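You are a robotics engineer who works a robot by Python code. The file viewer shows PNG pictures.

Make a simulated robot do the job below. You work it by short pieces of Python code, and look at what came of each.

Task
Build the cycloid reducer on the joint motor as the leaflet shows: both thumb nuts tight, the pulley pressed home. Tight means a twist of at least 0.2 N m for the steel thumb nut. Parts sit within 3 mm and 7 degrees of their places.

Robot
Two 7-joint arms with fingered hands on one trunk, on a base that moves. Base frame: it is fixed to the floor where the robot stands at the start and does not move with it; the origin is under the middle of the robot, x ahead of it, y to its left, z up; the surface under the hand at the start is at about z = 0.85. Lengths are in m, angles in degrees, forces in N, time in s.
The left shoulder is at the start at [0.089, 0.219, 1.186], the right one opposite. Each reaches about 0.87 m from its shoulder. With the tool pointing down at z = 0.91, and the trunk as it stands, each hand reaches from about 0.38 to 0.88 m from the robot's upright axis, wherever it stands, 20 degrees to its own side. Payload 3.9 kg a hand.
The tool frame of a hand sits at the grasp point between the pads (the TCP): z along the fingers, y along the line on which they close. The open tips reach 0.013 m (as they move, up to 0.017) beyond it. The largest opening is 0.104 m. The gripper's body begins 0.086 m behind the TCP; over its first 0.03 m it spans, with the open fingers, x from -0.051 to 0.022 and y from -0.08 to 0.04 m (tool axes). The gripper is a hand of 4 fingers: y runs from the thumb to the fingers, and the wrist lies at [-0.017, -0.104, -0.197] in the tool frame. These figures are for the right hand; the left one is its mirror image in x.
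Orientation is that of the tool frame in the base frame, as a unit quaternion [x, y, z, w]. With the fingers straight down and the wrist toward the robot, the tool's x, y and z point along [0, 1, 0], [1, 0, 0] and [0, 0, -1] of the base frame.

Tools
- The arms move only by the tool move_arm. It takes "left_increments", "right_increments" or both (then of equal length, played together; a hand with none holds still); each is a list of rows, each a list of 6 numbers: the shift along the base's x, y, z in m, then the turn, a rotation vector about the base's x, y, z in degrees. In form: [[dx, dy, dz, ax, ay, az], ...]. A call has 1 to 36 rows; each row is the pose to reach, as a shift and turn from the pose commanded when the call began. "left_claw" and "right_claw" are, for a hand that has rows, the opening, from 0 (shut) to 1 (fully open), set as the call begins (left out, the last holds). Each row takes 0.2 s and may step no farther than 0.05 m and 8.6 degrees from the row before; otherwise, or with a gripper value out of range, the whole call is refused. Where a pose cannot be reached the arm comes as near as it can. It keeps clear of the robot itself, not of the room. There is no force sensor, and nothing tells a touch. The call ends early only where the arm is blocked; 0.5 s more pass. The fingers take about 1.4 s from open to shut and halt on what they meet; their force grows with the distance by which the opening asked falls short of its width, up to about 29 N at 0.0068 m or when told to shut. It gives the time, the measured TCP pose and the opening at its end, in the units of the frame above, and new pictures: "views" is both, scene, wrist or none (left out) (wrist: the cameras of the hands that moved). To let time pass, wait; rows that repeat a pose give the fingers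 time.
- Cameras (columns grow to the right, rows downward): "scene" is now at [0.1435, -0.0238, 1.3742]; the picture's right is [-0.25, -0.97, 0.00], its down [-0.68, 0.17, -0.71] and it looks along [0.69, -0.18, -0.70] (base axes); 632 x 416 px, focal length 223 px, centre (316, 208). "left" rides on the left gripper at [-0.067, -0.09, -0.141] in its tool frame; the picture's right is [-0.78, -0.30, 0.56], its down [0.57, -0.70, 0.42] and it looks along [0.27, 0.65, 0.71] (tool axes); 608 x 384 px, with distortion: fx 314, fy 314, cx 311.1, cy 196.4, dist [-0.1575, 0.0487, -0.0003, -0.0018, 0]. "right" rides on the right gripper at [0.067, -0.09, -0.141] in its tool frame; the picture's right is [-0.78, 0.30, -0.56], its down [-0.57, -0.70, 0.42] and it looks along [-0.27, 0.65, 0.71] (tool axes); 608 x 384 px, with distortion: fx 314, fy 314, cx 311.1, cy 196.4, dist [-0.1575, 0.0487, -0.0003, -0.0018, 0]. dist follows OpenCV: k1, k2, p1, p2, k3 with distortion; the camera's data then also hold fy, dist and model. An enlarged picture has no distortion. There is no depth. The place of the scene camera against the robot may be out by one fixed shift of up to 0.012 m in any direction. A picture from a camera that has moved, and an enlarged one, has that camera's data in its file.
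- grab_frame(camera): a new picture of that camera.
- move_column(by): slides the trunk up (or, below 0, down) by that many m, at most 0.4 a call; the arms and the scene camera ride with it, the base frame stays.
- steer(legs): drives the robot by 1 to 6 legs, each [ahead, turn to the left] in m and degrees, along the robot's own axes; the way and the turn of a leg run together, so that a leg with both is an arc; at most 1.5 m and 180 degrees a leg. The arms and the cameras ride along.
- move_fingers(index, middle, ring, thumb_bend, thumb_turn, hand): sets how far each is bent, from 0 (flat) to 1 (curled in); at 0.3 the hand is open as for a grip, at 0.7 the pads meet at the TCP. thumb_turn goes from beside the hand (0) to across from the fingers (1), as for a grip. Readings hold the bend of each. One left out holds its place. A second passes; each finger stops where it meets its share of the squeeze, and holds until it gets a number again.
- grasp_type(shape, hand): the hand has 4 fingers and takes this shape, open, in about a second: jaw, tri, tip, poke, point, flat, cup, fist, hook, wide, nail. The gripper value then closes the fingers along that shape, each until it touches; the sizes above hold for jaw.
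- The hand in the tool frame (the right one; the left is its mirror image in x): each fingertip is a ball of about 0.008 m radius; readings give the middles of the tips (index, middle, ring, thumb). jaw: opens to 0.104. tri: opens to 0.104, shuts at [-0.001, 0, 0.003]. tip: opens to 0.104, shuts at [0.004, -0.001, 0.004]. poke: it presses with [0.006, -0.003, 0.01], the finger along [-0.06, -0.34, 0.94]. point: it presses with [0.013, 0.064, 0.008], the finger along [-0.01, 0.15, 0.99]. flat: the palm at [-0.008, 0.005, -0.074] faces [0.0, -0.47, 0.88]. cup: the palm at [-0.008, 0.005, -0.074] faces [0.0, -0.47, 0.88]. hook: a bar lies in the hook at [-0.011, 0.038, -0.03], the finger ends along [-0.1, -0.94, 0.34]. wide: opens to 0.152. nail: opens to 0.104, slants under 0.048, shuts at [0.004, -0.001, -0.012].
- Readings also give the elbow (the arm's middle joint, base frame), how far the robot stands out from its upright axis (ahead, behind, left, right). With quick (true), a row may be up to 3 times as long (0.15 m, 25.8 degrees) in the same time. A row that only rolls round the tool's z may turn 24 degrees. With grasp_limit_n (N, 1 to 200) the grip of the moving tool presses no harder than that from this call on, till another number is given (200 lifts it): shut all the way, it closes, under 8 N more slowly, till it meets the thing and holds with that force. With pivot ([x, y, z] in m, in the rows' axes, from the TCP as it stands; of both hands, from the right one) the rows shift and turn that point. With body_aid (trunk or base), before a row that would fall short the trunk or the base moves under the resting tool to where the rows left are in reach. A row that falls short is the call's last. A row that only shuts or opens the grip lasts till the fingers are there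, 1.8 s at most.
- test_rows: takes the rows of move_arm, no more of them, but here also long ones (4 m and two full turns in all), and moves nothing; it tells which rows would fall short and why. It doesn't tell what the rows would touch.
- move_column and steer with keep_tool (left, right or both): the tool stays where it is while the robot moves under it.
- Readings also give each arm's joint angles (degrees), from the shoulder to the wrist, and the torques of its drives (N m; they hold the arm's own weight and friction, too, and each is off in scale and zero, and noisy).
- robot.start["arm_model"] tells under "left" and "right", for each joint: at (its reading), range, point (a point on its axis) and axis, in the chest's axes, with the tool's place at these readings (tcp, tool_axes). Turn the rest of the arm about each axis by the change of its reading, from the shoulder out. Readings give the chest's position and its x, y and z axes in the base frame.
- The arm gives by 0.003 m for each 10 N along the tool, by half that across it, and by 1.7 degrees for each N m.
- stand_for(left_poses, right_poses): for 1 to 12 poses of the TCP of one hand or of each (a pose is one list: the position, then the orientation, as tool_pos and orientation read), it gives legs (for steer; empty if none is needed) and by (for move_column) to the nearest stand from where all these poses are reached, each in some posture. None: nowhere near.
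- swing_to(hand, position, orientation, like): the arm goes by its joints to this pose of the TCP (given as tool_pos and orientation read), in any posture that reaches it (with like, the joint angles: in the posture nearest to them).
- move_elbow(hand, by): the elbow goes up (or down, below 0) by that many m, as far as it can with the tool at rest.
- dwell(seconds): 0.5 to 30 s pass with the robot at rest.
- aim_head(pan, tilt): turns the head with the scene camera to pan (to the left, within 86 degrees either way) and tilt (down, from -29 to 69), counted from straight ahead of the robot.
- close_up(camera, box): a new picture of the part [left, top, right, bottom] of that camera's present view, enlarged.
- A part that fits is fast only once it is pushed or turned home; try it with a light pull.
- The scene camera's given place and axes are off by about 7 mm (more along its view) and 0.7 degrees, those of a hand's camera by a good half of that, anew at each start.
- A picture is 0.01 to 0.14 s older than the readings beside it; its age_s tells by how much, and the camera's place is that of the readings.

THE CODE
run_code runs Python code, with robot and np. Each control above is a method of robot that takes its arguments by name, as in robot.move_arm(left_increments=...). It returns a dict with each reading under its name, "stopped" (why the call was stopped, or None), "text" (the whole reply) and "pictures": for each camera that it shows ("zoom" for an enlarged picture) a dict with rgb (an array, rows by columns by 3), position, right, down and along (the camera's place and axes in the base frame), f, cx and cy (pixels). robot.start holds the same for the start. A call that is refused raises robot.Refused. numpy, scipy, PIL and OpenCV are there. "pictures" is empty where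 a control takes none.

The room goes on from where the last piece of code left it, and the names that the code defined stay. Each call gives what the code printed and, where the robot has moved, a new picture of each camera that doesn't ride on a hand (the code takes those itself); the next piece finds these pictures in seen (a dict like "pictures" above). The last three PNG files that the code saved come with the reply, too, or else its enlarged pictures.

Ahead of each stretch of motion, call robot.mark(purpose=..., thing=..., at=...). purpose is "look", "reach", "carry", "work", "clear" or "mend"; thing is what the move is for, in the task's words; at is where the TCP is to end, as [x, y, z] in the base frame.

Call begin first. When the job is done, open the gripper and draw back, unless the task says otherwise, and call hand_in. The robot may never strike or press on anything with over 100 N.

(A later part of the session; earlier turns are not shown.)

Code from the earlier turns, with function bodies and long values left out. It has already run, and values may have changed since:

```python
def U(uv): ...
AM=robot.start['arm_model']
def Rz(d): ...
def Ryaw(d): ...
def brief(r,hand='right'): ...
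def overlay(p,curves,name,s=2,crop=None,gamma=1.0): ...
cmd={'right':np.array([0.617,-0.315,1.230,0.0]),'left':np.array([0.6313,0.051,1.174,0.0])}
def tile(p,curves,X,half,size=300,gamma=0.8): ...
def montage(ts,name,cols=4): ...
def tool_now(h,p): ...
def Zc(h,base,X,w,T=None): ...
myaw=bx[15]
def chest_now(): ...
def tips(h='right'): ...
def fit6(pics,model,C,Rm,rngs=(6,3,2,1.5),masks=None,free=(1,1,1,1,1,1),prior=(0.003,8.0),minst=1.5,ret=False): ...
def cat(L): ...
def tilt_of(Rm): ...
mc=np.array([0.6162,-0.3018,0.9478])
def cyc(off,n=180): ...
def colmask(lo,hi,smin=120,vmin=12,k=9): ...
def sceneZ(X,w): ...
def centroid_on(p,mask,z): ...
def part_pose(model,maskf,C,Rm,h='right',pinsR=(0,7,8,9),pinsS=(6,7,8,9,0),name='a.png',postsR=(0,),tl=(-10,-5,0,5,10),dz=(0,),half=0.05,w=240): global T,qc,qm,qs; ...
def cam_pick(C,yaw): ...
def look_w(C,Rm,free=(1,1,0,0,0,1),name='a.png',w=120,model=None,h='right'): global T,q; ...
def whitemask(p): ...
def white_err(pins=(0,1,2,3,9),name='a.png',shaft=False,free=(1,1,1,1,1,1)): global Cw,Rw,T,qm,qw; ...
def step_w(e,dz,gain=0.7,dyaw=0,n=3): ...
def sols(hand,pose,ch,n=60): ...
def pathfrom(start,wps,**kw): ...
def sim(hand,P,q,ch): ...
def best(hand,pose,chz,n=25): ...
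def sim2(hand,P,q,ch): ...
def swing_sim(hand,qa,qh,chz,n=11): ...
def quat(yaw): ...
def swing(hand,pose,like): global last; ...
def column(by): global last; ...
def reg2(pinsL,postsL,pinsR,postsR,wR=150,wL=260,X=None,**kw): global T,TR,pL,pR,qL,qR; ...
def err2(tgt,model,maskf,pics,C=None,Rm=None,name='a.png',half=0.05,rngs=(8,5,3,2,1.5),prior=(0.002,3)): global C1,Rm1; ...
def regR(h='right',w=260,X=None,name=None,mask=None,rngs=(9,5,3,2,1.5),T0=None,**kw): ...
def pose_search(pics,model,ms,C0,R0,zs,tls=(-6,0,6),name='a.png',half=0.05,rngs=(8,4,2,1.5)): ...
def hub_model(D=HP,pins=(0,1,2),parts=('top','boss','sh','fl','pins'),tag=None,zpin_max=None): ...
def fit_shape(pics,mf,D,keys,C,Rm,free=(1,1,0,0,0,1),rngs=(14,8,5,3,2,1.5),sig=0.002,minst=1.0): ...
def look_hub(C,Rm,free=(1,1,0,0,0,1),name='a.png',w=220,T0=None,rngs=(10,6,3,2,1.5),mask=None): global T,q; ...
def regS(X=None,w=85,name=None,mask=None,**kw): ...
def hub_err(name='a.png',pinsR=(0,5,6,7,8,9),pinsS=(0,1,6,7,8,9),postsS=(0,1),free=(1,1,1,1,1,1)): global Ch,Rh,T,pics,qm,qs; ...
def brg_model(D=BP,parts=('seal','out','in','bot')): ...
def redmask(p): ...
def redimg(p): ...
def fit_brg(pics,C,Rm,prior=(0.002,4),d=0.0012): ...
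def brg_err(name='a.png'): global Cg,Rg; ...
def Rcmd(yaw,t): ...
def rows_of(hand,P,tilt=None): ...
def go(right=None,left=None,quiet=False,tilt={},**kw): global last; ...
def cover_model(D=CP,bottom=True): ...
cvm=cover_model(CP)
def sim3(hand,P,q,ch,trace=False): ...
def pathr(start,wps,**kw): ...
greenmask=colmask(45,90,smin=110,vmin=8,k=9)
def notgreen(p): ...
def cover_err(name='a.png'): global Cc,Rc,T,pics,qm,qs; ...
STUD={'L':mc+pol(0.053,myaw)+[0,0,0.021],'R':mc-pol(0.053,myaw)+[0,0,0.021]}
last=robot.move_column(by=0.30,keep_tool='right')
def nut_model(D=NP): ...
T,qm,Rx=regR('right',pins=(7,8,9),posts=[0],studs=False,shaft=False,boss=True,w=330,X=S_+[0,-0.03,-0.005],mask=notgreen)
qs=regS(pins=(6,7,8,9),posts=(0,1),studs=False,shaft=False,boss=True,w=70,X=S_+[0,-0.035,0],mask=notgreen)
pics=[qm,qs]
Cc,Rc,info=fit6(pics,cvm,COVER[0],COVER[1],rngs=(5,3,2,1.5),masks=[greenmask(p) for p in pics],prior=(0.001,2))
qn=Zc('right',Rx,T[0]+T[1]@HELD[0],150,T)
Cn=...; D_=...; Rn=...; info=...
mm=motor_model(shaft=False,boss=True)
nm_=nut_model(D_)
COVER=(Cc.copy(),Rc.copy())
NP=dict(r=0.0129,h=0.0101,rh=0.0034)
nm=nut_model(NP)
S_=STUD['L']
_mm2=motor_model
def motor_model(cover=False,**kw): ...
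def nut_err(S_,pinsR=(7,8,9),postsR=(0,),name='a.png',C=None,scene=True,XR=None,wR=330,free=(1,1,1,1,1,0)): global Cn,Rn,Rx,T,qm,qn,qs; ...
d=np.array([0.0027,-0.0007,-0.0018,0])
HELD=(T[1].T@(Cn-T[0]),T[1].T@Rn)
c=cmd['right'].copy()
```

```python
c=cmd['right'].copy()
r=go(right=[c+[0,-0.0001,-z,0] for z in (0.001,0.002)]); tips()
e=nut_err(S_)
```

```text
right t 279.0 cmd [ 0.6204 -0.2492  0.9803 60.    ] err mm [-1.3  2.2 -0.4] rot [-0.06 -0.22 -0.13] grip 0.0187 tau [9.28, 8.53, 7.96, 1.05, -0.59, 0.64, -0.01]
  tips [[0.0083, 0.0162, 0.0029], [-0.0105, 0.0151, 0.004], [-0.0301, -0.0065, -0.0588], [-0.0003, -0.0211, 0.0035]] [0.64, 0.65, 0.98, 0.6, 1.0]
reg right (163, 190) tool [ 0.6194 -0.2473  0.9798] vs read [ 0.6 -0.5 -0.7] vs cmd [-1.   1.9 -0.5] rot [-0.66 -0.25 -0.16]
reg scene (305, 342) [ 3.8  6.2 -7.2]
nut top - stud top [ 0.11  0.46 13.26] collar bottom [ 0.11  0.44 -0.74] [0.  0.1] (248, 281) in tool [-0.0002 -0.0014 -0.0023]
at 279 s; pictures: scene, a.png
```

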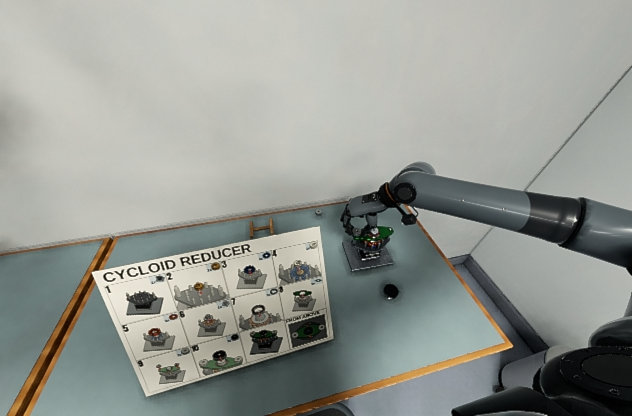

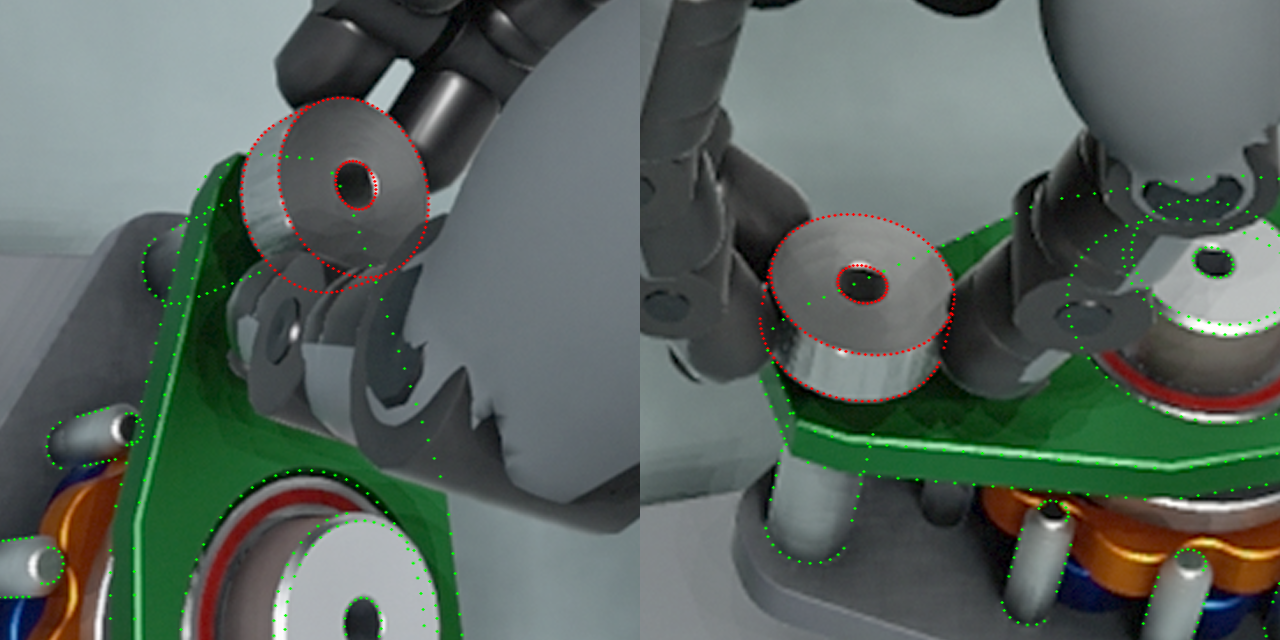

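```python
OFF=np.array([-0.0003,-0.0013,0])
def turn_rows(y1,step=8.0,dz=0,dxy=(0,0),ease=True):
    c=cmd['right'].copy(); ax=c[:3]+Ryaw(c[3])@OFF; D=y1-c[3]
    n=int(np.ceil(abs(D)/step+(0.9 if ease else 0)-1e-6)); v=np.ones(n)
    if ease and n>=3: v[0]=0.6; v[-1]=0.5
    u=np.cumsum(v)/v.sum()
    return np.array([np.r_[ax+np.array([dxy[0],dxy[1],dz])*f-Ryaw(c[3]+D*f)@OFF,c[3]+D*f] for f in u])
robot.mark(purpose='work',thing='thumb nut',at=[float(x) for x in cmd['right'][:3]])
P=turn_rows(0,8.3,dz=-0.0002); o=sim3('right',P,np.array(last['right_joint angles']),chest_now()); print(len(P),np.round(o[0]),o[1:])
r=go(right=P); tips()
e=nut_err(S_,pinsR=(8,9,0),scene=False)
s=sceneZ(S_+[0,-0.02,0],70); overlay(s,[],'c.png',gamma=0.7)
```

```text
9 [ 20.  77. -43. 131.  32. -62.  67.] ({'fore': 0.152, 'wrist': 0.152, 'upper': 0.419, 'hand': 0.146, 'cam': 0.069, 'low': 1.202, 'motor': 0.207, 'elb_motor': 0.346, 'up_motor': 0.449, 'elb_leaf': 0.382}, 13, 39)
right t 281.2 cmd [ 0.6213 -0.2502  0.9801  0.    ] err mm [-1.1  1.6  1.2] rot [ 0.16  0.   -0.16] grip 0.016 tau [8.12, 7.29, 6.67, 3.29, -0.91, 0.39, 0.07]
  tips [[0.0081, 0.0147, 0.0033], [-0.0105, 0.0151, 0.004], [-0.0301, -0.0062, -0.0588], [-0.0003, -0.0211, 0.0035]] [0.64, 0.65, 0.99, 0.62, 1.0]
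reg right (145, 177) tool [ 0.6202 -0.2489  0.9798] vs read [ 0.2 -0.5 -0.9] vs cmd [-1.1  1.3 -0.3] rot [ 0.08 -0.36 -0.03]
nut top - stud top [-0.43 -0.01 13.65] collar bottom [-0.23  0.01 -0.34] [-0.8 -0.1] (101, 123) in tool [-0.0002 -0.0019 -0.0026]
at 281 s; pictures: scene, a.png, c.png
```

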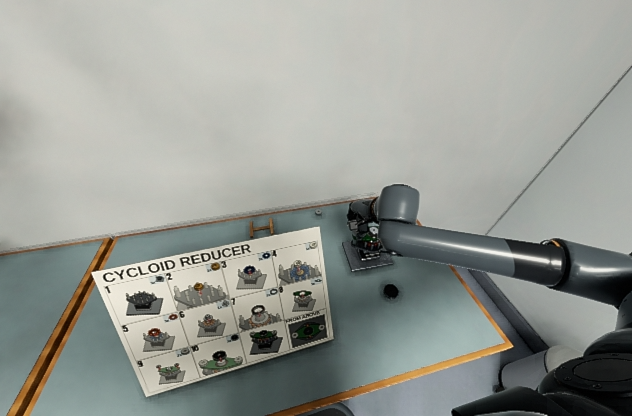

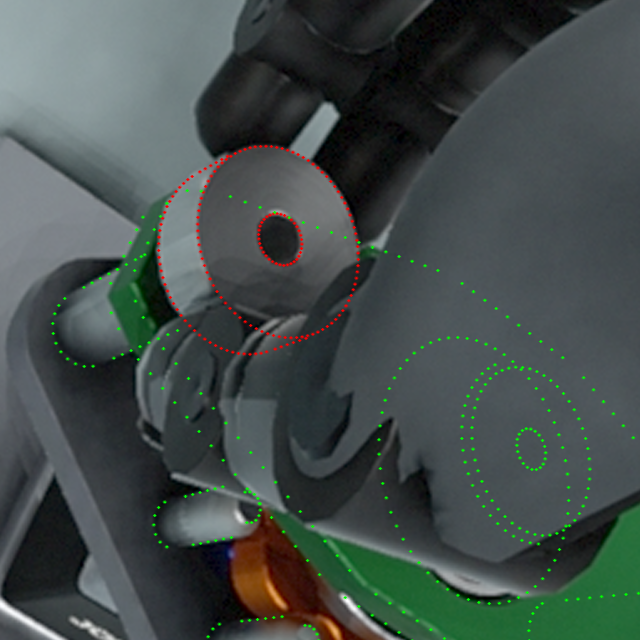

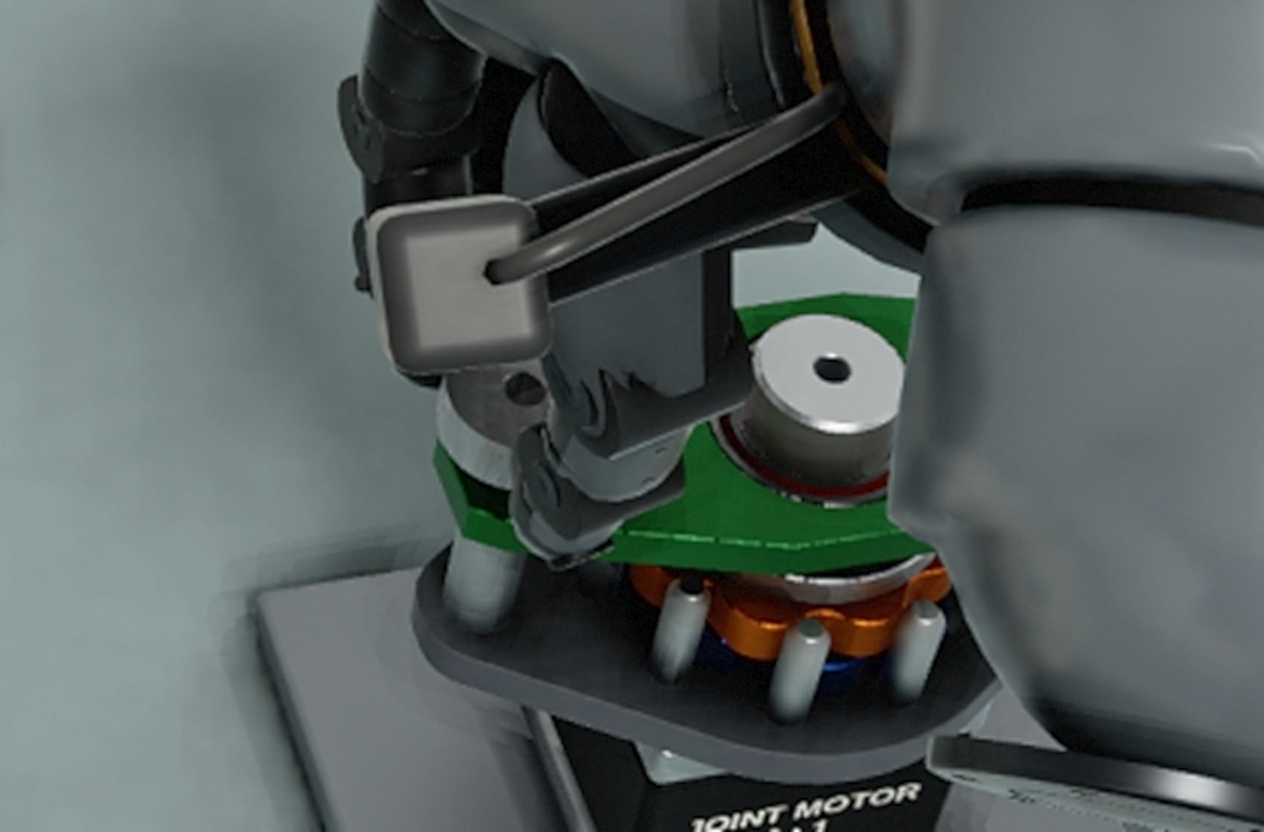

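```python
s0=s; c=cmd['right'].copy(); n0=Cn.copy()
r=go(right=[c+[0,0,0.002,0],c+[0,0,0.004,0]]); tips()
e=nut_err(S_,pinsR=(8,9,0),scene=False)
s=sceneZ(S_+[0,-0.02,0],70); overlay(s,[],'c.png',gamma=0.7)
```

```text
right t 281.9 cmd [ 0.6213 -0.2502  0.9841  0.    ] err mm [-1.2  1.7 -1.9] rot [ 0.    0.16 -0.16] grip 0.0159 tau [9.9, 7.46, 8.56, 3.96, -1.5, 0.9, 0.15]
  tips [[0.0081, 0.0147, 0.0033], [-0.0105, 0.0151, 0.004], [-0.0301, -0.0062, -0.0588], [-0.0003, -0.0211, 0.0035]] [0.64, 0.65, 0.99, 0.62, 1.0]
reg right (146, 178) tool [ 0.6204 -0.2486  0.9808] vs read [ 0.3 -1.1 -1.2] vs cmd [-0.9  1.6 -3.3] rot [-0.43 -0.01 -0.28]
nut top - stud top [-0.23  0.17 13.16] collar bottom [-0.13  0.07 -0.83] [-0.4  0.4] (99, 115) in tool [-0.0004 -0.002  -0.0012]
at 282 s; pictures: scene, a.png, c.png
```

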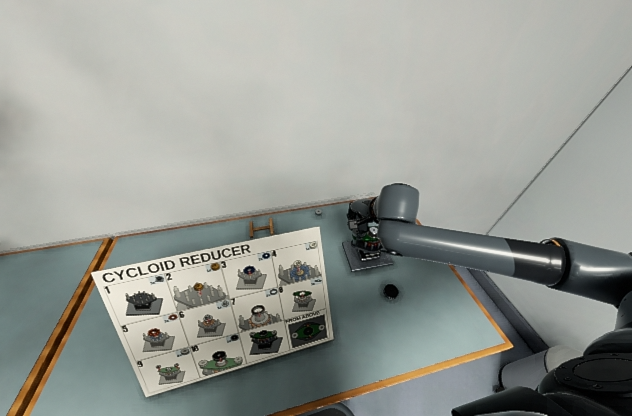

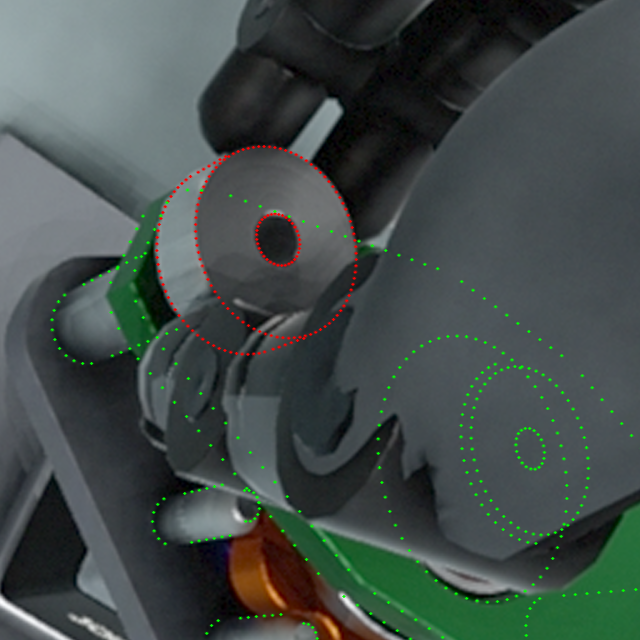

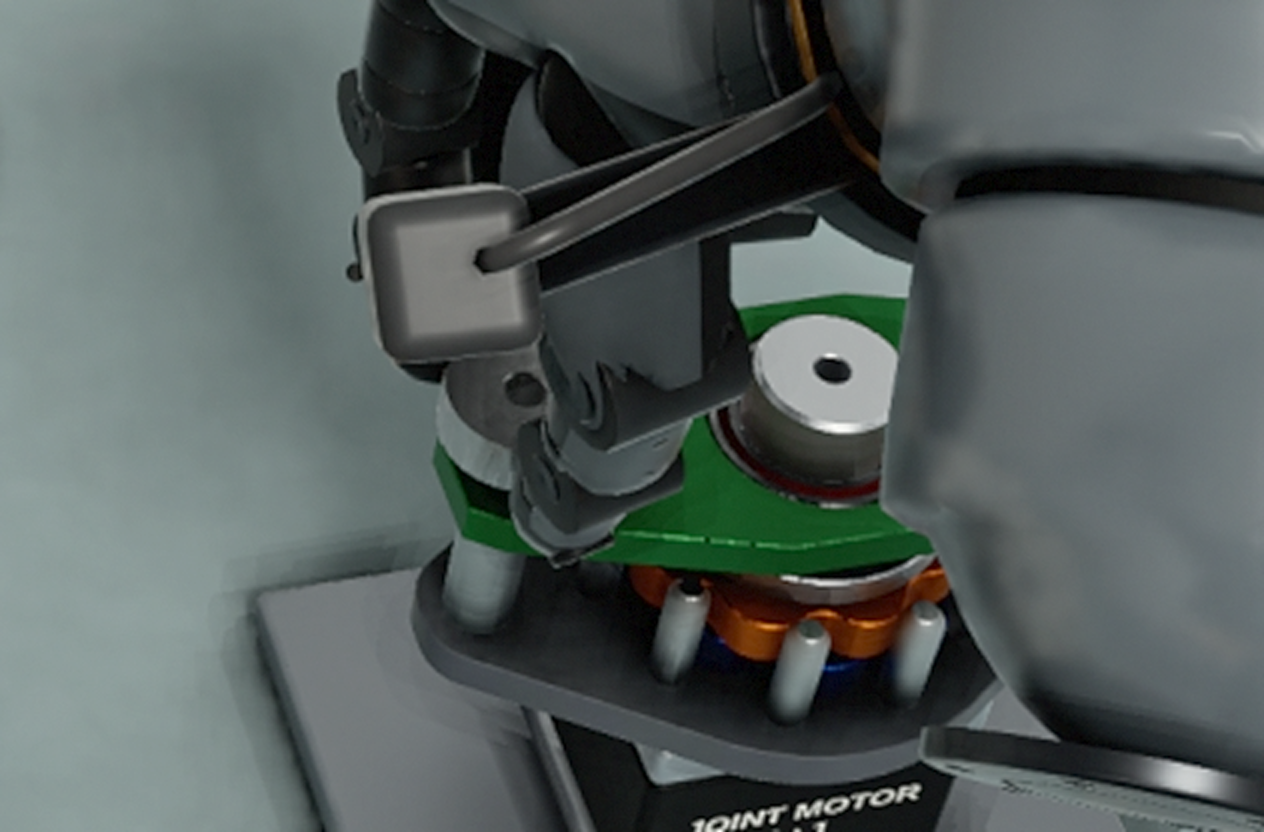

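```python
c=cmd['right'].copy()
r=go(right=[c+[0,0,0.0025,0]]); tips()
e=nut_err(S_,pinsR=(8,9,0),scene=False)
s=sceneZ(S_+[0,-0.02,0],70); overlay(s,[],'c.png',gamma=0.7)
```

```text
right t 282.5 cmd [ 0.6213 -0.2502  0.9866  0.    ] err mm [-0.5  3.6 -2.1] rot [ 0.    0.16 -0.16] grip 0.0155 tau [10.22, 7.2, 8.84, 4.76, -1.42, 0.83, 0.19]
  tips [[0.0081, 0.0147, 0.0033], [-0.0108, 0.0149, 0.0053], [-0.0301, -0.0062, -0.0588], [-0.0003, -0.0211, 0.0035]] [0.64, 0.64, 0.99, 0.62, 1.0]
reg right (140, 178) tool [ 0.6203 -0.2482  0.9823] vs read [ 1.1 -1.2 -2.1] vs cmd [-0.9  2.  -4.3] rot [-0.48 -0.1  -0.31]
nut top - stud top [ 0.39 -0.21 12.05] collar bottom [ 0.53 -0.18 -1.95] [-0.6 -0.1] (93, 117) in tool [-0.0011 -0.0013  0.0014]
at 282 s; pictures: scene, a.png, c.png
```

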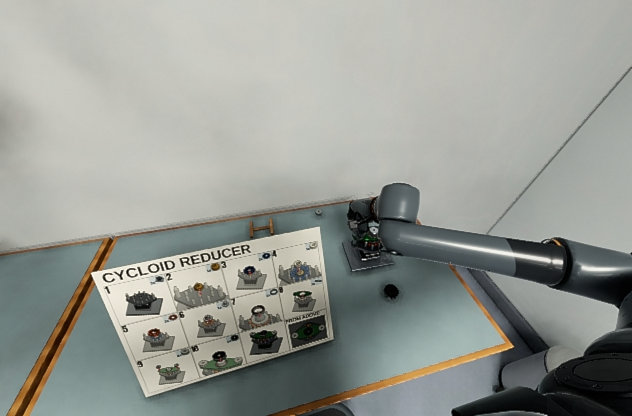

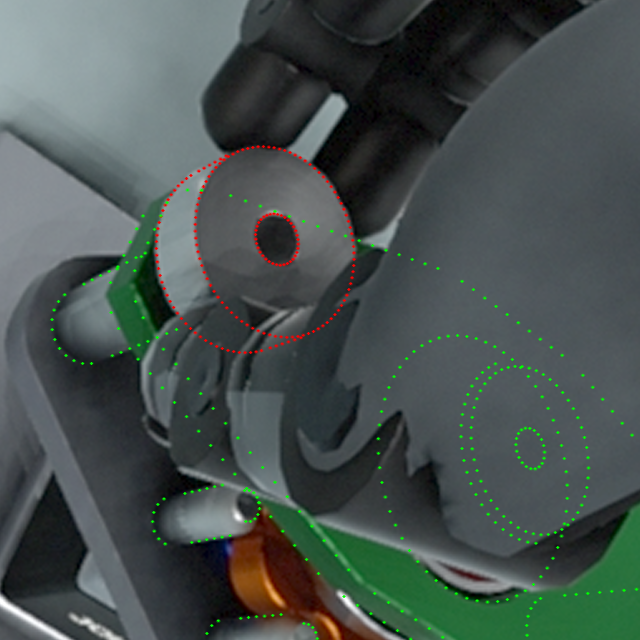

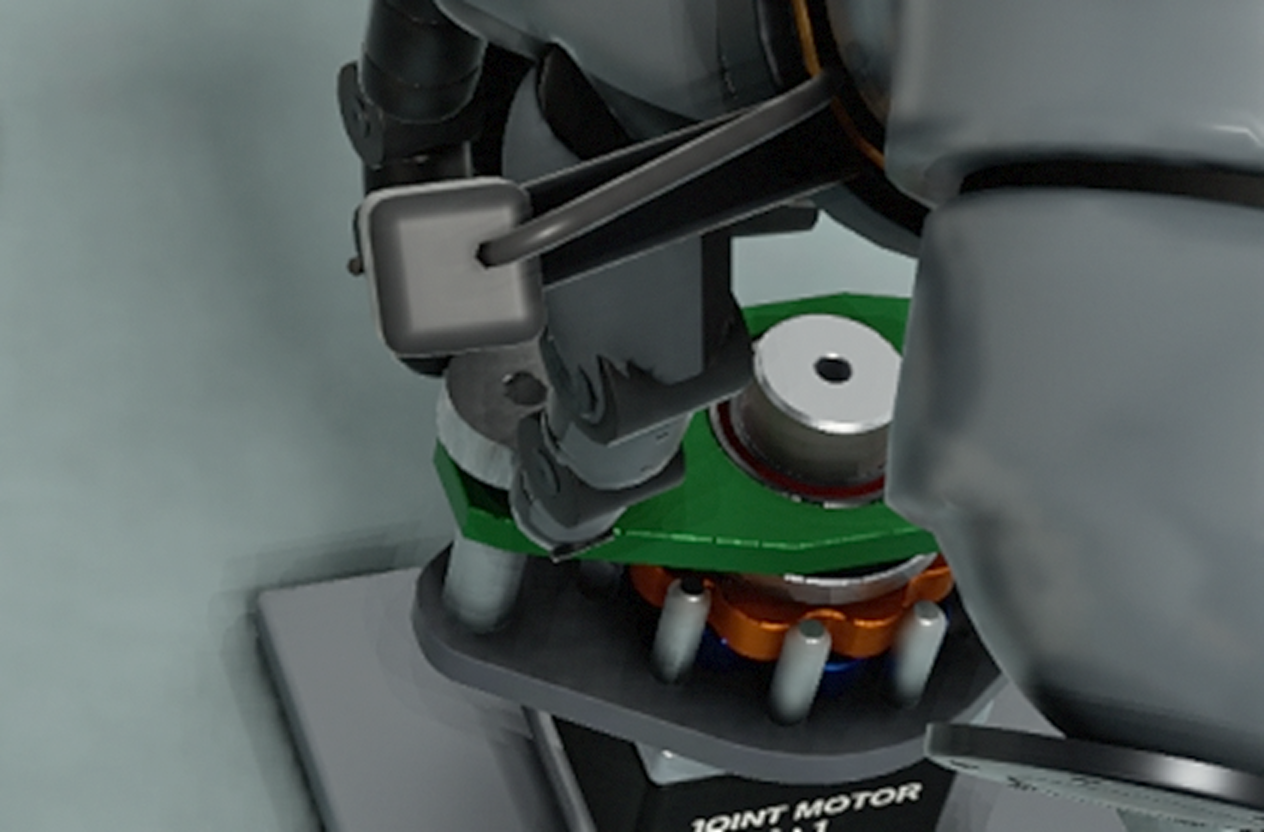

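```python
import inspect
e=nut_err(S_,pinsR=(8,9,0),name='a.png')
```

```text
reg right (145, 171) tool [ 0.6205 -0.2482  0.982 ] vs read [ 1.3 -1.2 -2.3] vs cmd [-0.8  2.  -4.6] rot [-0.56  0.05 -0.36]
reg scene (215, 270) [ 1.6  5.9 -8.2]
nut top - stud top [ 0.51 -0.11 11.91] collar bottom [ 0.67  0.01 -2.09] [-0.7 -0.5] (172, 217) in tool [-0.001  -0.0014  0.0013]
at 282 s; pictures: a.png
```

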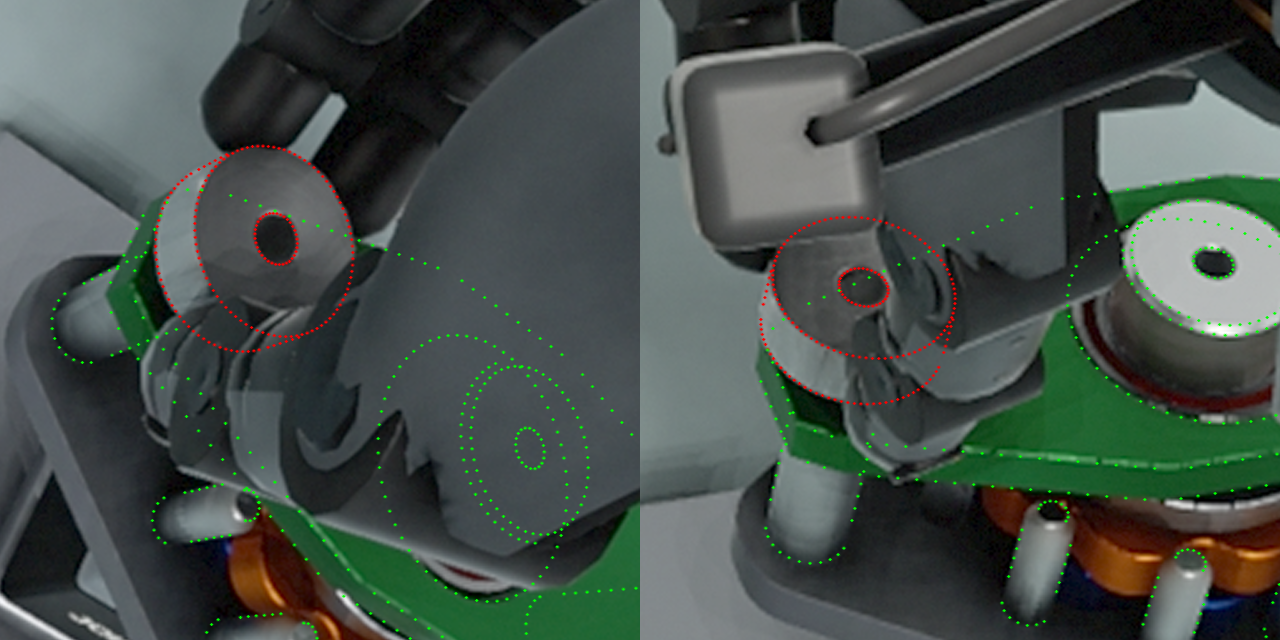

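```python
q0=np.array(last['right_joint angles'],float); ch=chest_now()
P=turn_rows(220,step=10,dz=-0.0025,ease=False)
r=sim3('right',P,q0,ch,trace=True)
print(AM['right']['range'])
```

```text
[ 0.621 -0.25   0.986 10.   ] [ 20.  81. -42. 131.  38. -54.  56.] {'fore': 0.165, 'wrist': 0.165, 'upper': 0.421, 'hand': 0.154, 'cam': 0.089, 'low': 1.22, 'motor': 0.214, 'elb_motor': 0.361, 'up_motor': 0.462, 'elb_leaf': 0.395} [ 0.25 -0.51  1.23]
[ 0.621 -0.25   0.986 20.   ] [ 21.  83. -42. 130.  46. -47.  44.] {'fore': 0.175, 'wrist': 0.175, 'upper': 0.421, 'hand': 0.161, 'cam': 0.108, 'low': 1.237, 'motor': 0.213, 'elb_motor': 0.371, 'up_motor': 0.469, 'elb_leaf': 0.404} [ 0.25 -0.51  1.25]
[ 0.621 -0.25   0.986 30.   ] [ 24.  86. -44. 128.  57. -41.  29.] {'fore': 0.182, 'wrist': 0.182, 'upper': 0.42, 'hand': 0.165, 'cam': 0.127, 'low': 1.251, 'motor': 0.214, 'elb_motor': 0.377, 'up_motor': 0.474, 'elb_leaf': 0.408} [ 0.26 -0.51  1.26]
[ 0.621 -0.249  0.986 40.   ] [ 28.  87. -45. 126.  71. -39.  11.] {'fore': 0.188, 'wrist': 0.188, 'upper': 0.42, 'hand': 0.166, 'cam': 0.145, 'low': 1.262, 'motor': 0.217, 'elb_motor': 0.38, 'up_motor': 0.474, 'elb_leaf': 0.409} [ 0.26 -0.51  1.27]
[ 0.621 -0.249  0.986 50.   ] [ 31.  86. -45. 123.  85. -40.  -8.] {'fore': 0.194, 'wrist': 0.194, 'upper': 0.419, 'hand': 0.166, 'cam': 0.163, 'low': 1.265, 'motor': 0.222, 'elb_motor': 0.378, 'up_motor': 0.471, 'elb_leaf': 0.407} [ 0.27 -0.51  1.27]
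[ 0.62  -0.249  0.986 60.   ] [ 33.  84. -44. 119.  96. -45. -25.] {'fore': 0.202, 'wrist': 0.202, 'upper': 0.418, 'hand': 0.165, 'cam': 0.18, 'low': 1.26, 'motor': 0.227, 'elb_motor': 0.37, 'up_motor': 0.463, 'elb_leaf': 0.402} [ 0.28 -0.5   1.26]
[ 0.62  -0.249  0.986 70.   ] [ 34.  81. -43. 114. 104. -52. -40.] {'fore': 0.21, 'wrist': 0.21, 'upper': 0.417, 'hand': 0.164, 'cam': 0.195, 'low': 1.251, 'motor': 0.232, 'elb_motor': 0.359, 'up_motor': 0.452, 'elb_leaf': 0.394} [ 0.29 -0.5   1.26]
[ 0.62  -0.249  0.986 80.   ] [ 36.  78. -43. 110. 109. -59. -51.] {'fore': 0.217, 'wrist': 0.217, 'upper': 0.413, 'hand': 0.163, 'cam': 0.209, 'low': 1.242, 'motor': 0.237, 'elb_motor': 0.345, 'up_motor': 0.437, 'elb_leaf': 0.384} [ 0.3  -0.49  1.25]
[ 0.62  -0.249  0.986 90.   ] [ 39.  74. -43. 105. 112. -67. -62.] {'fore': 0.223, 'wrist': 0.223, 'upper': 0.409, 'hand': 0.162, 'cam': 0.221, 'low': 1.233, 'motor': 0.24, 'elb_motor': 0.331, 'up_motor': 0.419, 'elb_leaf': 0.372} [ 0.31 -0.49  1.24]
[  0.619  -0.249   0.985 100.   ] [ 41.  71. -43. 101. 113. -74. -71.] {'fore': 0.226, 'wrist': 0.226, 'upper': 0.402, 'hand': 0.16, 'cam': 0.232, 'low': 1.225, 'motor': 0.242, 'elb_motor': 0.316, 'up_motor': 0.401, 'elb_leaf': 0.359} [ 0.33 -0.48  1.23]
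[  0.619  -0.249   0.985 110.   ] [ 44.  68. -44.  97. 114. -81. -79.] {'fore': 0.227, 'wrist': 0.227, 'upper': 0.394, 'hand': 0.159, 'cam': 0.241, 'low': 1.219, 'motor': 0.243, 'elb_motor': 0.303, 'up_motor': 0.384, 'elb_leaf': 0.345} [ 0.34 -0.47  1.23]
[  0.619  -0.249   0.985 120.   ] [ 46.  65. -46.  94. 114. -88. -87.] {'fore': 0.226, 'wrist': 0.226, 'upper': 0.384, 'hand': 0.157, 'cam': 0.248, 'low': 1.215, 'motor': 0.244, 'elb_motor': 0.29, 'up_motor': 0.369, 'elb_leaf': 0.33} [ 0.36 -0.46  1.22]
[  0.619  -0.25    0.985 130.   ] [ 49.  62. -47.  91. 113. -94. -94.] {'fore': 0.223, 'wrist': 0.223, 'upper': 0.374, 'hand': 0.155, 'cam': 0.254, 'low': 1.212, 'motor': 0.243, 'elb_motor': 0.28, 'up_motor': 0.355, 'elb_leaf': 0.316} [ 0.37 -0.45  1.22]
[  0.619  -0.25    0.985 140.   ] [  51.   59.  -49.   88.  112. -100. -102.] {'fore': 0.217, 'wrist': 0.218, 'upper': 0.364, 'hand': 0.154, 'cam': 0.257, 'low': 1.211, 'motor': 0.241, 'elb_motor': 0.271, 'up_motor': 0.343, 'elb_leaf': 0.301} [ 0.38 -0.43  1.22]
[  0.619  -0.25    0.985 150.   ] [  53.   57.  -50.   87.  110. -105. -109.] {'fore': 0.208, 'wrist': 0.211, 'upper': 0.353, 'hand': 0.152, 'cam': 0.259, 'low': 1.21, 'motor': 0.24, 'elb_motor': 0.264, 'up_motor': 0.333, 'elb_leaf': 0.288} [ 0.39 -0.42  1.22]
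[  0.619  -0.25    0.985 160.   ] [  55.   55.  -52.   86.  108. -109. -116.] {'fore': 0.197, 'wrist': 0.201, 'upper': 0.344, 'hand': 0.151, 'cam': 0.259, 'low': 1.21, 'motor': 0.238, 'elb_motor': 0.259, 'up_motor': 0.324, 'elb_leaf': 0.275} [ 0.4  -0.42  1.22]
[  0.619  -0.251   0.985 170.   ] [  56.   53.  -54.   86.  105. -113. -124.] {'fore': 0.185, 'wrist': 0.19, 'upper': 0.336, 'hand': 0.15, 'cam': 0.256, 'low': 1.21, 'motor': 0.236, 'elb_motor': 0.254, 'up_motor': 0.318, 'elb_leaf': 0.263} [ 0.41 -0.41  1.22]
[  0.619  -0.251   0.985 180.   ] [  59.   53.  -58.   87.  104. -115. -132.] {'fore': 0.172, 'wrist': 0.178, 'upper': 0.332, 'hand': 0.149, 'cam': 0.252, 'low': 1.217, 'motor': 0.236, 'elb_motor': 0.254, 'up_motor': 0.318, 'elb_leaf': 0.255} [ 0.42 -0.4   1.22]
[  0.619  -0.251   0.984 190.   ] [  63.   53.  -64.   88.  103. -115. -140.] {'fore': 0.159, 'wrist': 0.163, 'upper': 0.332, 'hand': 0.148, 'cam': 0.246, 'low': 1.234, 'motor': 0.237, 'elb_motor': 0.262, 'up_motor': 0.325, 'elb_leaf': 0.251} [ 0.42 -0.4   1.24]
[  0.619  -0.251   0.984 200.   ] [  65.   54.  -69.   90.  101. -115. -148.] {'fore': 0.145, 'wrist': 0.148, 'upper': 0.331, 'hand': 0.144, 'cam': 0.238, 'low': 1.243, 'motor': 0.237, 'elb_motor': 0.265, 'up_motor': 0.33, 'elb_leaf': 0.247} [ 0.43 -0.4   1.25]
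[  0.619  -0.251   0.984 210.   ] [  68.   54.  -73.   93.   98. -115. -155.] {'fore': 0.129, 'wrist': 0.132, 'upper': 0.333, 'hand': 0.139, 'cam': 0.229, 'low': 1.252, 'motor': 0.238, 'elb_motor': 0.27, 'up_motor': 0.335, 'elb_leaf': 0.244} [ 0.43 -0.4   1.26]
[  0.619  -0.252   0.984 220.   ] [  68.   55.  -74.   97.   93. -115. -163.] {'fore': 0.113, 'wrist': 0.115, 'upper': 0.335, 'hand': 0.131, 'cam': 0.217, 'low': 1.254, 'motor': 0.237, 'elb_motor': 0.271, 'up_motor': 0.338, 'elb_leaf': 0.242} [ 0.43 -0.4   1.26]
[[-66.0, 170.0], [-23.0, 147.0], [-147.0, 147.0], [2.0, 144.0], [-164.0, 164.0], [-115.0, 115.0], [-172.0, 172.0]]
at 282 s; pictures: none, as the robot has not moved
```

```python
robot.mark(purpose='work',thing='thumb nut',at=[0.619,-0.250,0.984])
c=cmd['right'].copy(); AX=c[:3]+Ryaw(c[3])@OFF; print(AX)
def roll_rows(y0,y1,ax0,ax1,n=None,off=OFF):
    n=n or int(np.ceil(abs(y1-y0)/23.7-1e-9)); out=[]
    for k in range(1,n+1):
        f=k/n; y=y0+(y1-y0)*f; out.append(np.r_[np.array(ax0)+(np.array(ax1)-ax0)*f-Ryaw(y)@off,y])
    return np.array(out)
ax1=AX+[0,0,-0.0018]
P=np.vstack([np.r_[c[:3]+[0,0,-0.0018],0],roll_rows(0,165,ax1,ax1)])
try:
    r=go(right=P,right_claw=0.31)
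    print('shifted rolls accepted')
except robot.Refused as e:
    print('refused',e)
```

```text
[ 0.62   -0.2505  0.9866]
right t 284.8 cmd [  0.6186  -0.2504   0.9848 165.    ] err mm [-1.6  2.  -0.9] rot [ 0.05 -0.25  0.21] grip 0.0319 tau [15.35, 6.7, 7.91, 1.56, -0.2, -0.57, 0.08]
shifted rolls accepted
at 285 s; pictures: scene
```

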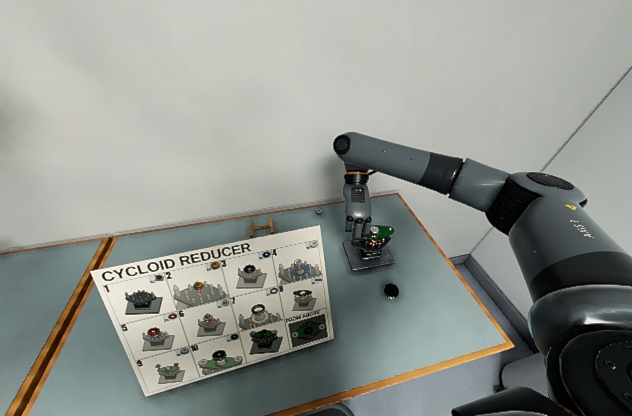

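```python
print(NP)
p=robot.grab_frame(camera='right')['pictures']['right']; T=tool_now('right',p)
qz=Zc('right',p,S_+[0,0,0.01],260,T)
from PIL import Image
Image.fromarray(qz['rgb']).save('a.png'); print(T[0], last['right_joint angles'])
C1,R1=look_w(S_+[0,0,0.0128],np.eye(3),free=(1,1,0,0,0,0),name='b.png',w=150,model=nm)
print('nut in tool',T[1].T@(C1-T[0]))
```

```text
{'r': 0.0129, 'h': 0.0101, 'rh': 0.0034}
[ 0.6172 -0.2477  0.9839] [60.8, 56.6, -60.5, 86.4, 111.3, -107.3, -121.2]
tool [ 0.6172 -0.2477  0.9839] part [ 0.6179 -0.247   0.9816] (array([0., 0.]), 0.0) (87, 105) in tool [-0.0009 -0.0006  0.0023]
nut in tool [-0.0009 -0.0006  0.0023]
at 285 s; pictures: a.png, b.png
```

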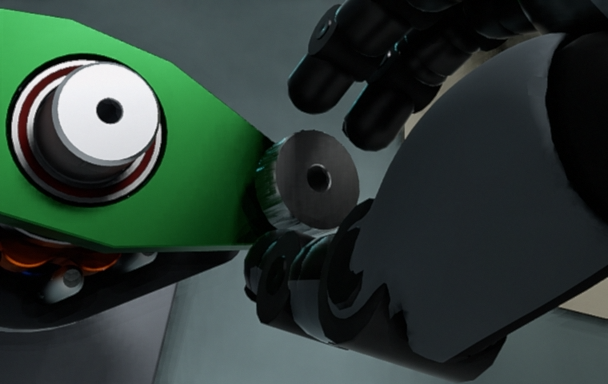

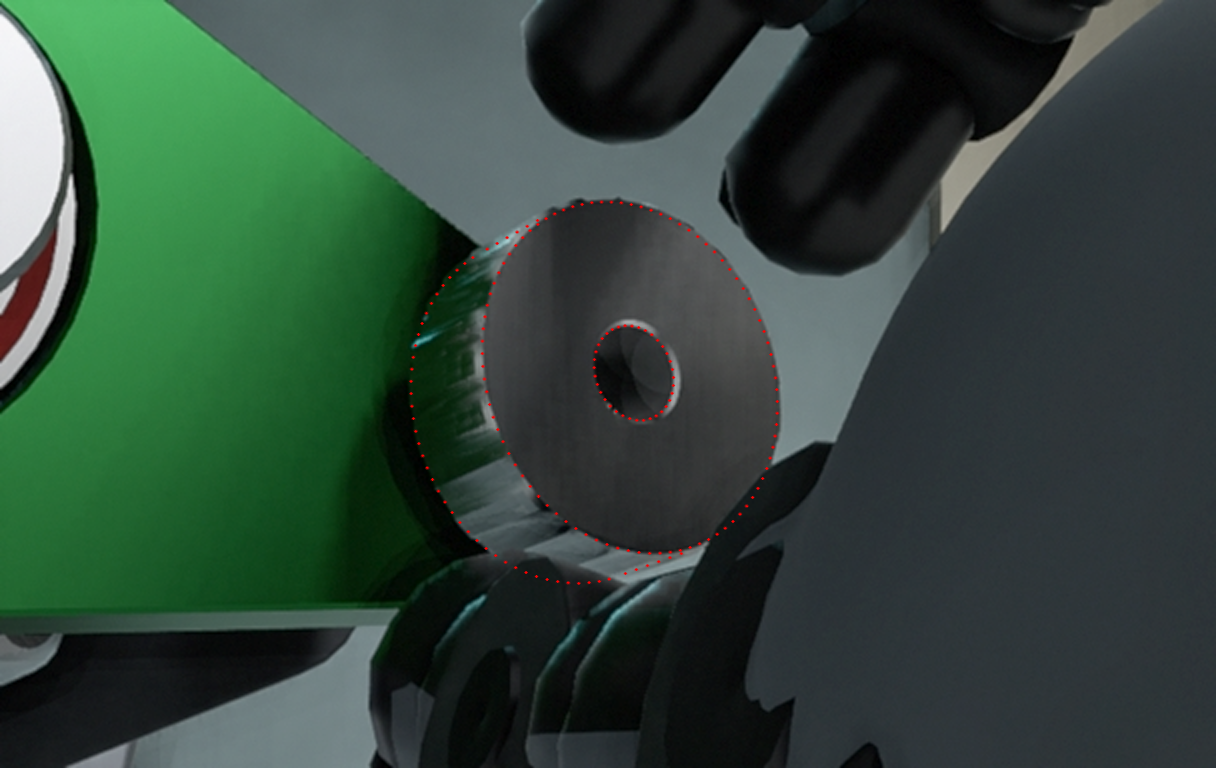

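```python
c=cmd['right'].copy(); ax1=c[:3]+Ryaw(c[3])@OFF; ax2=ax1+[0,0,-0.0022]; ax3=ax2+[0,0,-0.0004]
a=np.r_[c[:3]+[0,0,-0.0022],165]
P=np.vstack([a,a,a,roll_rows(165,0,ax2,ax3)])
r=go(right=P,right_claw=0,grasp_limit_n=8); brief(r)
e=nut_err(S_,pinsR=(8,9,0),name='a.png')
```

```text
right t 287.6 cmd [ 0.6213 -0.2502  0.9822  0.    ] err mm [-2.1  2.  -1.7] rot [ 0.16  0.   -0.08] grip 0.0163 tau [9.03, 8.97, 7.88, 2.54, -1.2, -0.01, -0.01]
t 287.6 stopped None
  right tool_pos [0.6192, -0.2482, 0.9805]
  right orientation [0.708, 0.707, 0.001, -0.001]
  right grip_width 0.0163
  right shape tri
  right bend [0.65, 0.66, 1.0, 0.61, 1.0]
  right fingertips [[0.0081, 0.0139, 0.0041], [-0.0116, 0.0125, 0.0041], [-0.0297, -0.0045, -0.0637], [-0.0001, -0.0208, 0.0036]]
  right joint angles [24.8, 80.7, -48.3, 131.7, 32.3, -59.8, 70.6]
  right joint torques [9.03, 8.97, 7.88, 2.54, -1.2, -0.01, -0.01]
  right elbow [0.2635, -0.5029, 1.2287]
  chest [0.1069, -0.0073, 1.2764] base [0.1021, -0.0088, 0.0]
reg right (137, 169) tool [ 0.621  -0.2488  0.9795] vs read [ 1.7 -0.8 -1.2] vs cmd [-0.3  1.4 -2.7] rot [-0.38 -0.06 -0.34]
reg scene (237, 279) [ 4.   8.  -9.4]
nut top - stud top [ 0.09  0.19 12.37] collar bottom [ 0.21  0.15 -1.63] [-0.5  0.1] (186, 239) in tool [-0.0001 -0.0023 -0.0017]
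at 288 s; pictures: scene, a.png
```

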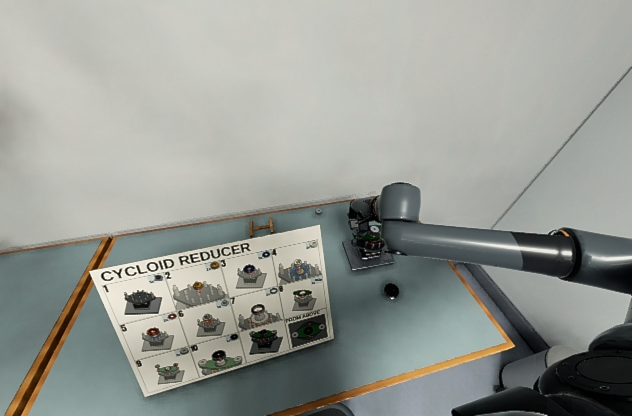

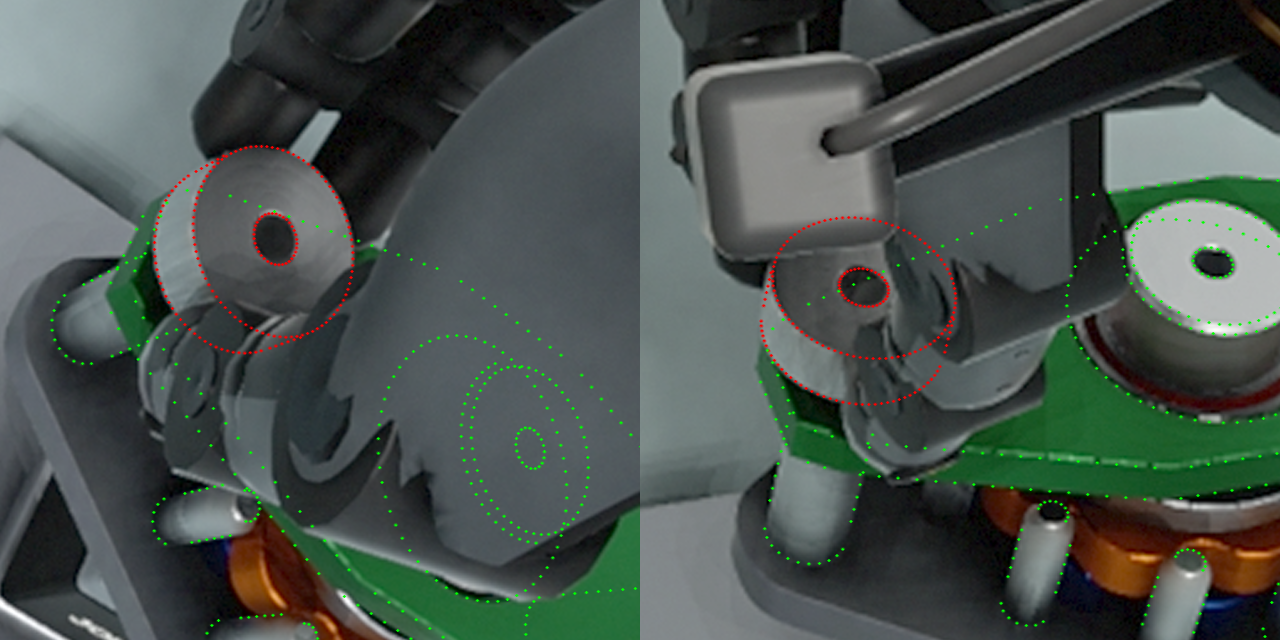

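```python
def back(y1=165,dz=0,dxy=(0,0),claw=0.31):
    c=cmd['right'].copy(); a0=c[:3]+Ryaw(c[3])@OFF; a1=a0+[dxy[0],dxy[1],dz]
    P=np.vstack([c+[0,0,0.0002,0],roll_rows(c[3],y1,a0,a1)])
    return go(right=P,right_claw=claw)
def fwd(y1=0,dz=0,dxy=(0,0),N=8,n=None):
    c=cmd['right'].copy(); a0=c[:3]+Ryaw(c[3])@OFF; a1=a0+[dxy[0],dxy[1],dz]
    P=np.vstack([c,roll_rows(c[3],y1,a0,a1,n)])
    return go(right=P,right_claw=0,grasp_limit_n=N)
def nut_h(S_,z0,pins=(),posts=(),name=None,w=330):
    global T,qm,qn
    T,qm,Rx=regR('right',pins=pins,posts=list(posts),studs=False,shaft=False,boss=True,cover=True,w=w,X=0.45*S_+0.55*mc+[0,0,0.012])
    qn=Zc('right',Rx,S_+[0,0,z0],150,T)
    out=[fit6([qn],nm,S_+[0,0,z0+z],np.eye(3),rngs=(8,5,3,2,1.5),free=(1,1,1,0,0,0),prior=(0.001,3),minst=1.0) for z in (-0.001,0,0.001)]
    Cn,Rn,info=max(out,key=lambda o:o[2][0])
    # slide along the line of sight to the stud's axis
    d=Cn-qn['position']; s=((S_-Cn)[:2]@d[:2])/(d[:2]@d[:2]); C2=Cn+s*d
    print('   nut',np.round((Cn-S_)*1e3,2),'on axis',np.round((C2-S_)*1e3,2),info,'in tool',np.round(T[1].T@(C2-T[0])*1e3,1))
    if name:
        mm=motor_model(shaft=False,boss=True,cover=True,studs=False,pins=pins,posts=list(posts))
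        montage([tile(qm,[Cn+nm(qm['position']-Cn)[0],(mc+mm(Rz(-myaw)@(qm['position']-mc))[0]@Rz(myaw).T,1)],0.55*S_+0.45*mc+[0,0,0.012],0.055,800,0.6)],name,1)
    return C2-S_
HH=[]
for k in range(3):
    back(165,dz=0.0001)
    HH.append(nut_h(S_,0.0122-0.0005*k,name='a.png' if k==0 else ('b.png' if k==2 else None)))
    r=fwd(0,dz=-0.0005)
    print('   tips',r['right_fingertips'],'chest',r['chest position'][2],'q',r['right_joint angles'])
```

```text
right t 290.7 cmd [  0.6186  -0.2504   0.9823 165.    ] err mm [-1.1  3.3  0. ] rot [ 0.39 -0.13  0.21] grip 0.0328 tau [14.1, 6.55, 7.53, 1.49, -0.17, -0.37, 0.04]
Traceback (most recent call last):
  File "code192", line 11, in m
    return cat([m0(v),(P[keep]+o,Tn[keep])])
                ~~^^^
  File "code179", line 7, in m
    return cat([m0(v),arc(0.01145,z,0,360,50),arc(0.01245,z-0.001,az-80,az+81,50),arc(0.0028,z-0.0002,0,360,20)])
                ~~^^^
  File "code72", line 29, in m
    return cat(L)
  File "code64", line 32, in cat
    def cat(L): return np.vstack([l[0] for l in L]),np.vstack([l[1] for l in L])
                       ~~~~~~~~~^^^^^^^^^^^^^^^^^^^
ValueError: need at least one array to concatenate
at 291 s; pictures: scene, 788_zoom.png
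```

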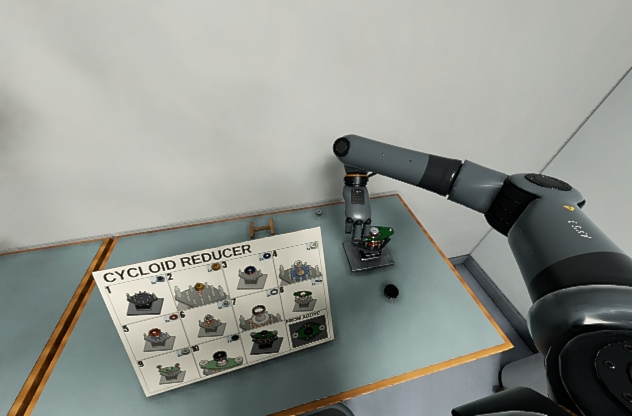

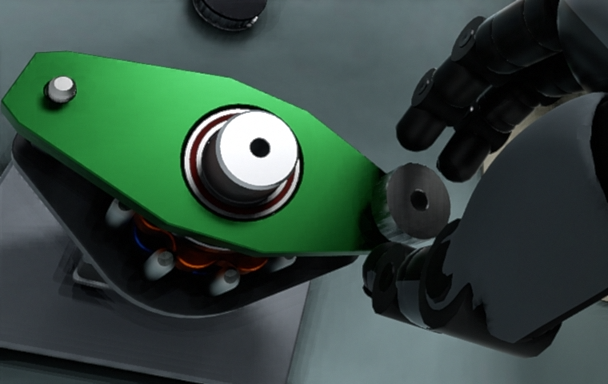

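```python
e=nut_h(S_,0.0122,pins=(1,2,3),name='a.png',w=380)
```

```text
reg right (255, 293) tool [ 0.6173 -0.2475  0.9803] vs read [-0.3 -0.8 -1.4] vs cmd [-1.4  2.9 -2. ] rot [0.26 0.89 0.45]
   nut [ 0.16  0.59 12.63] on axis [ 0.38  0.29 13.11] (112, 138) in tool [ 0.8 -2.  -1.6]
at 291 s; pictures: a.png
```

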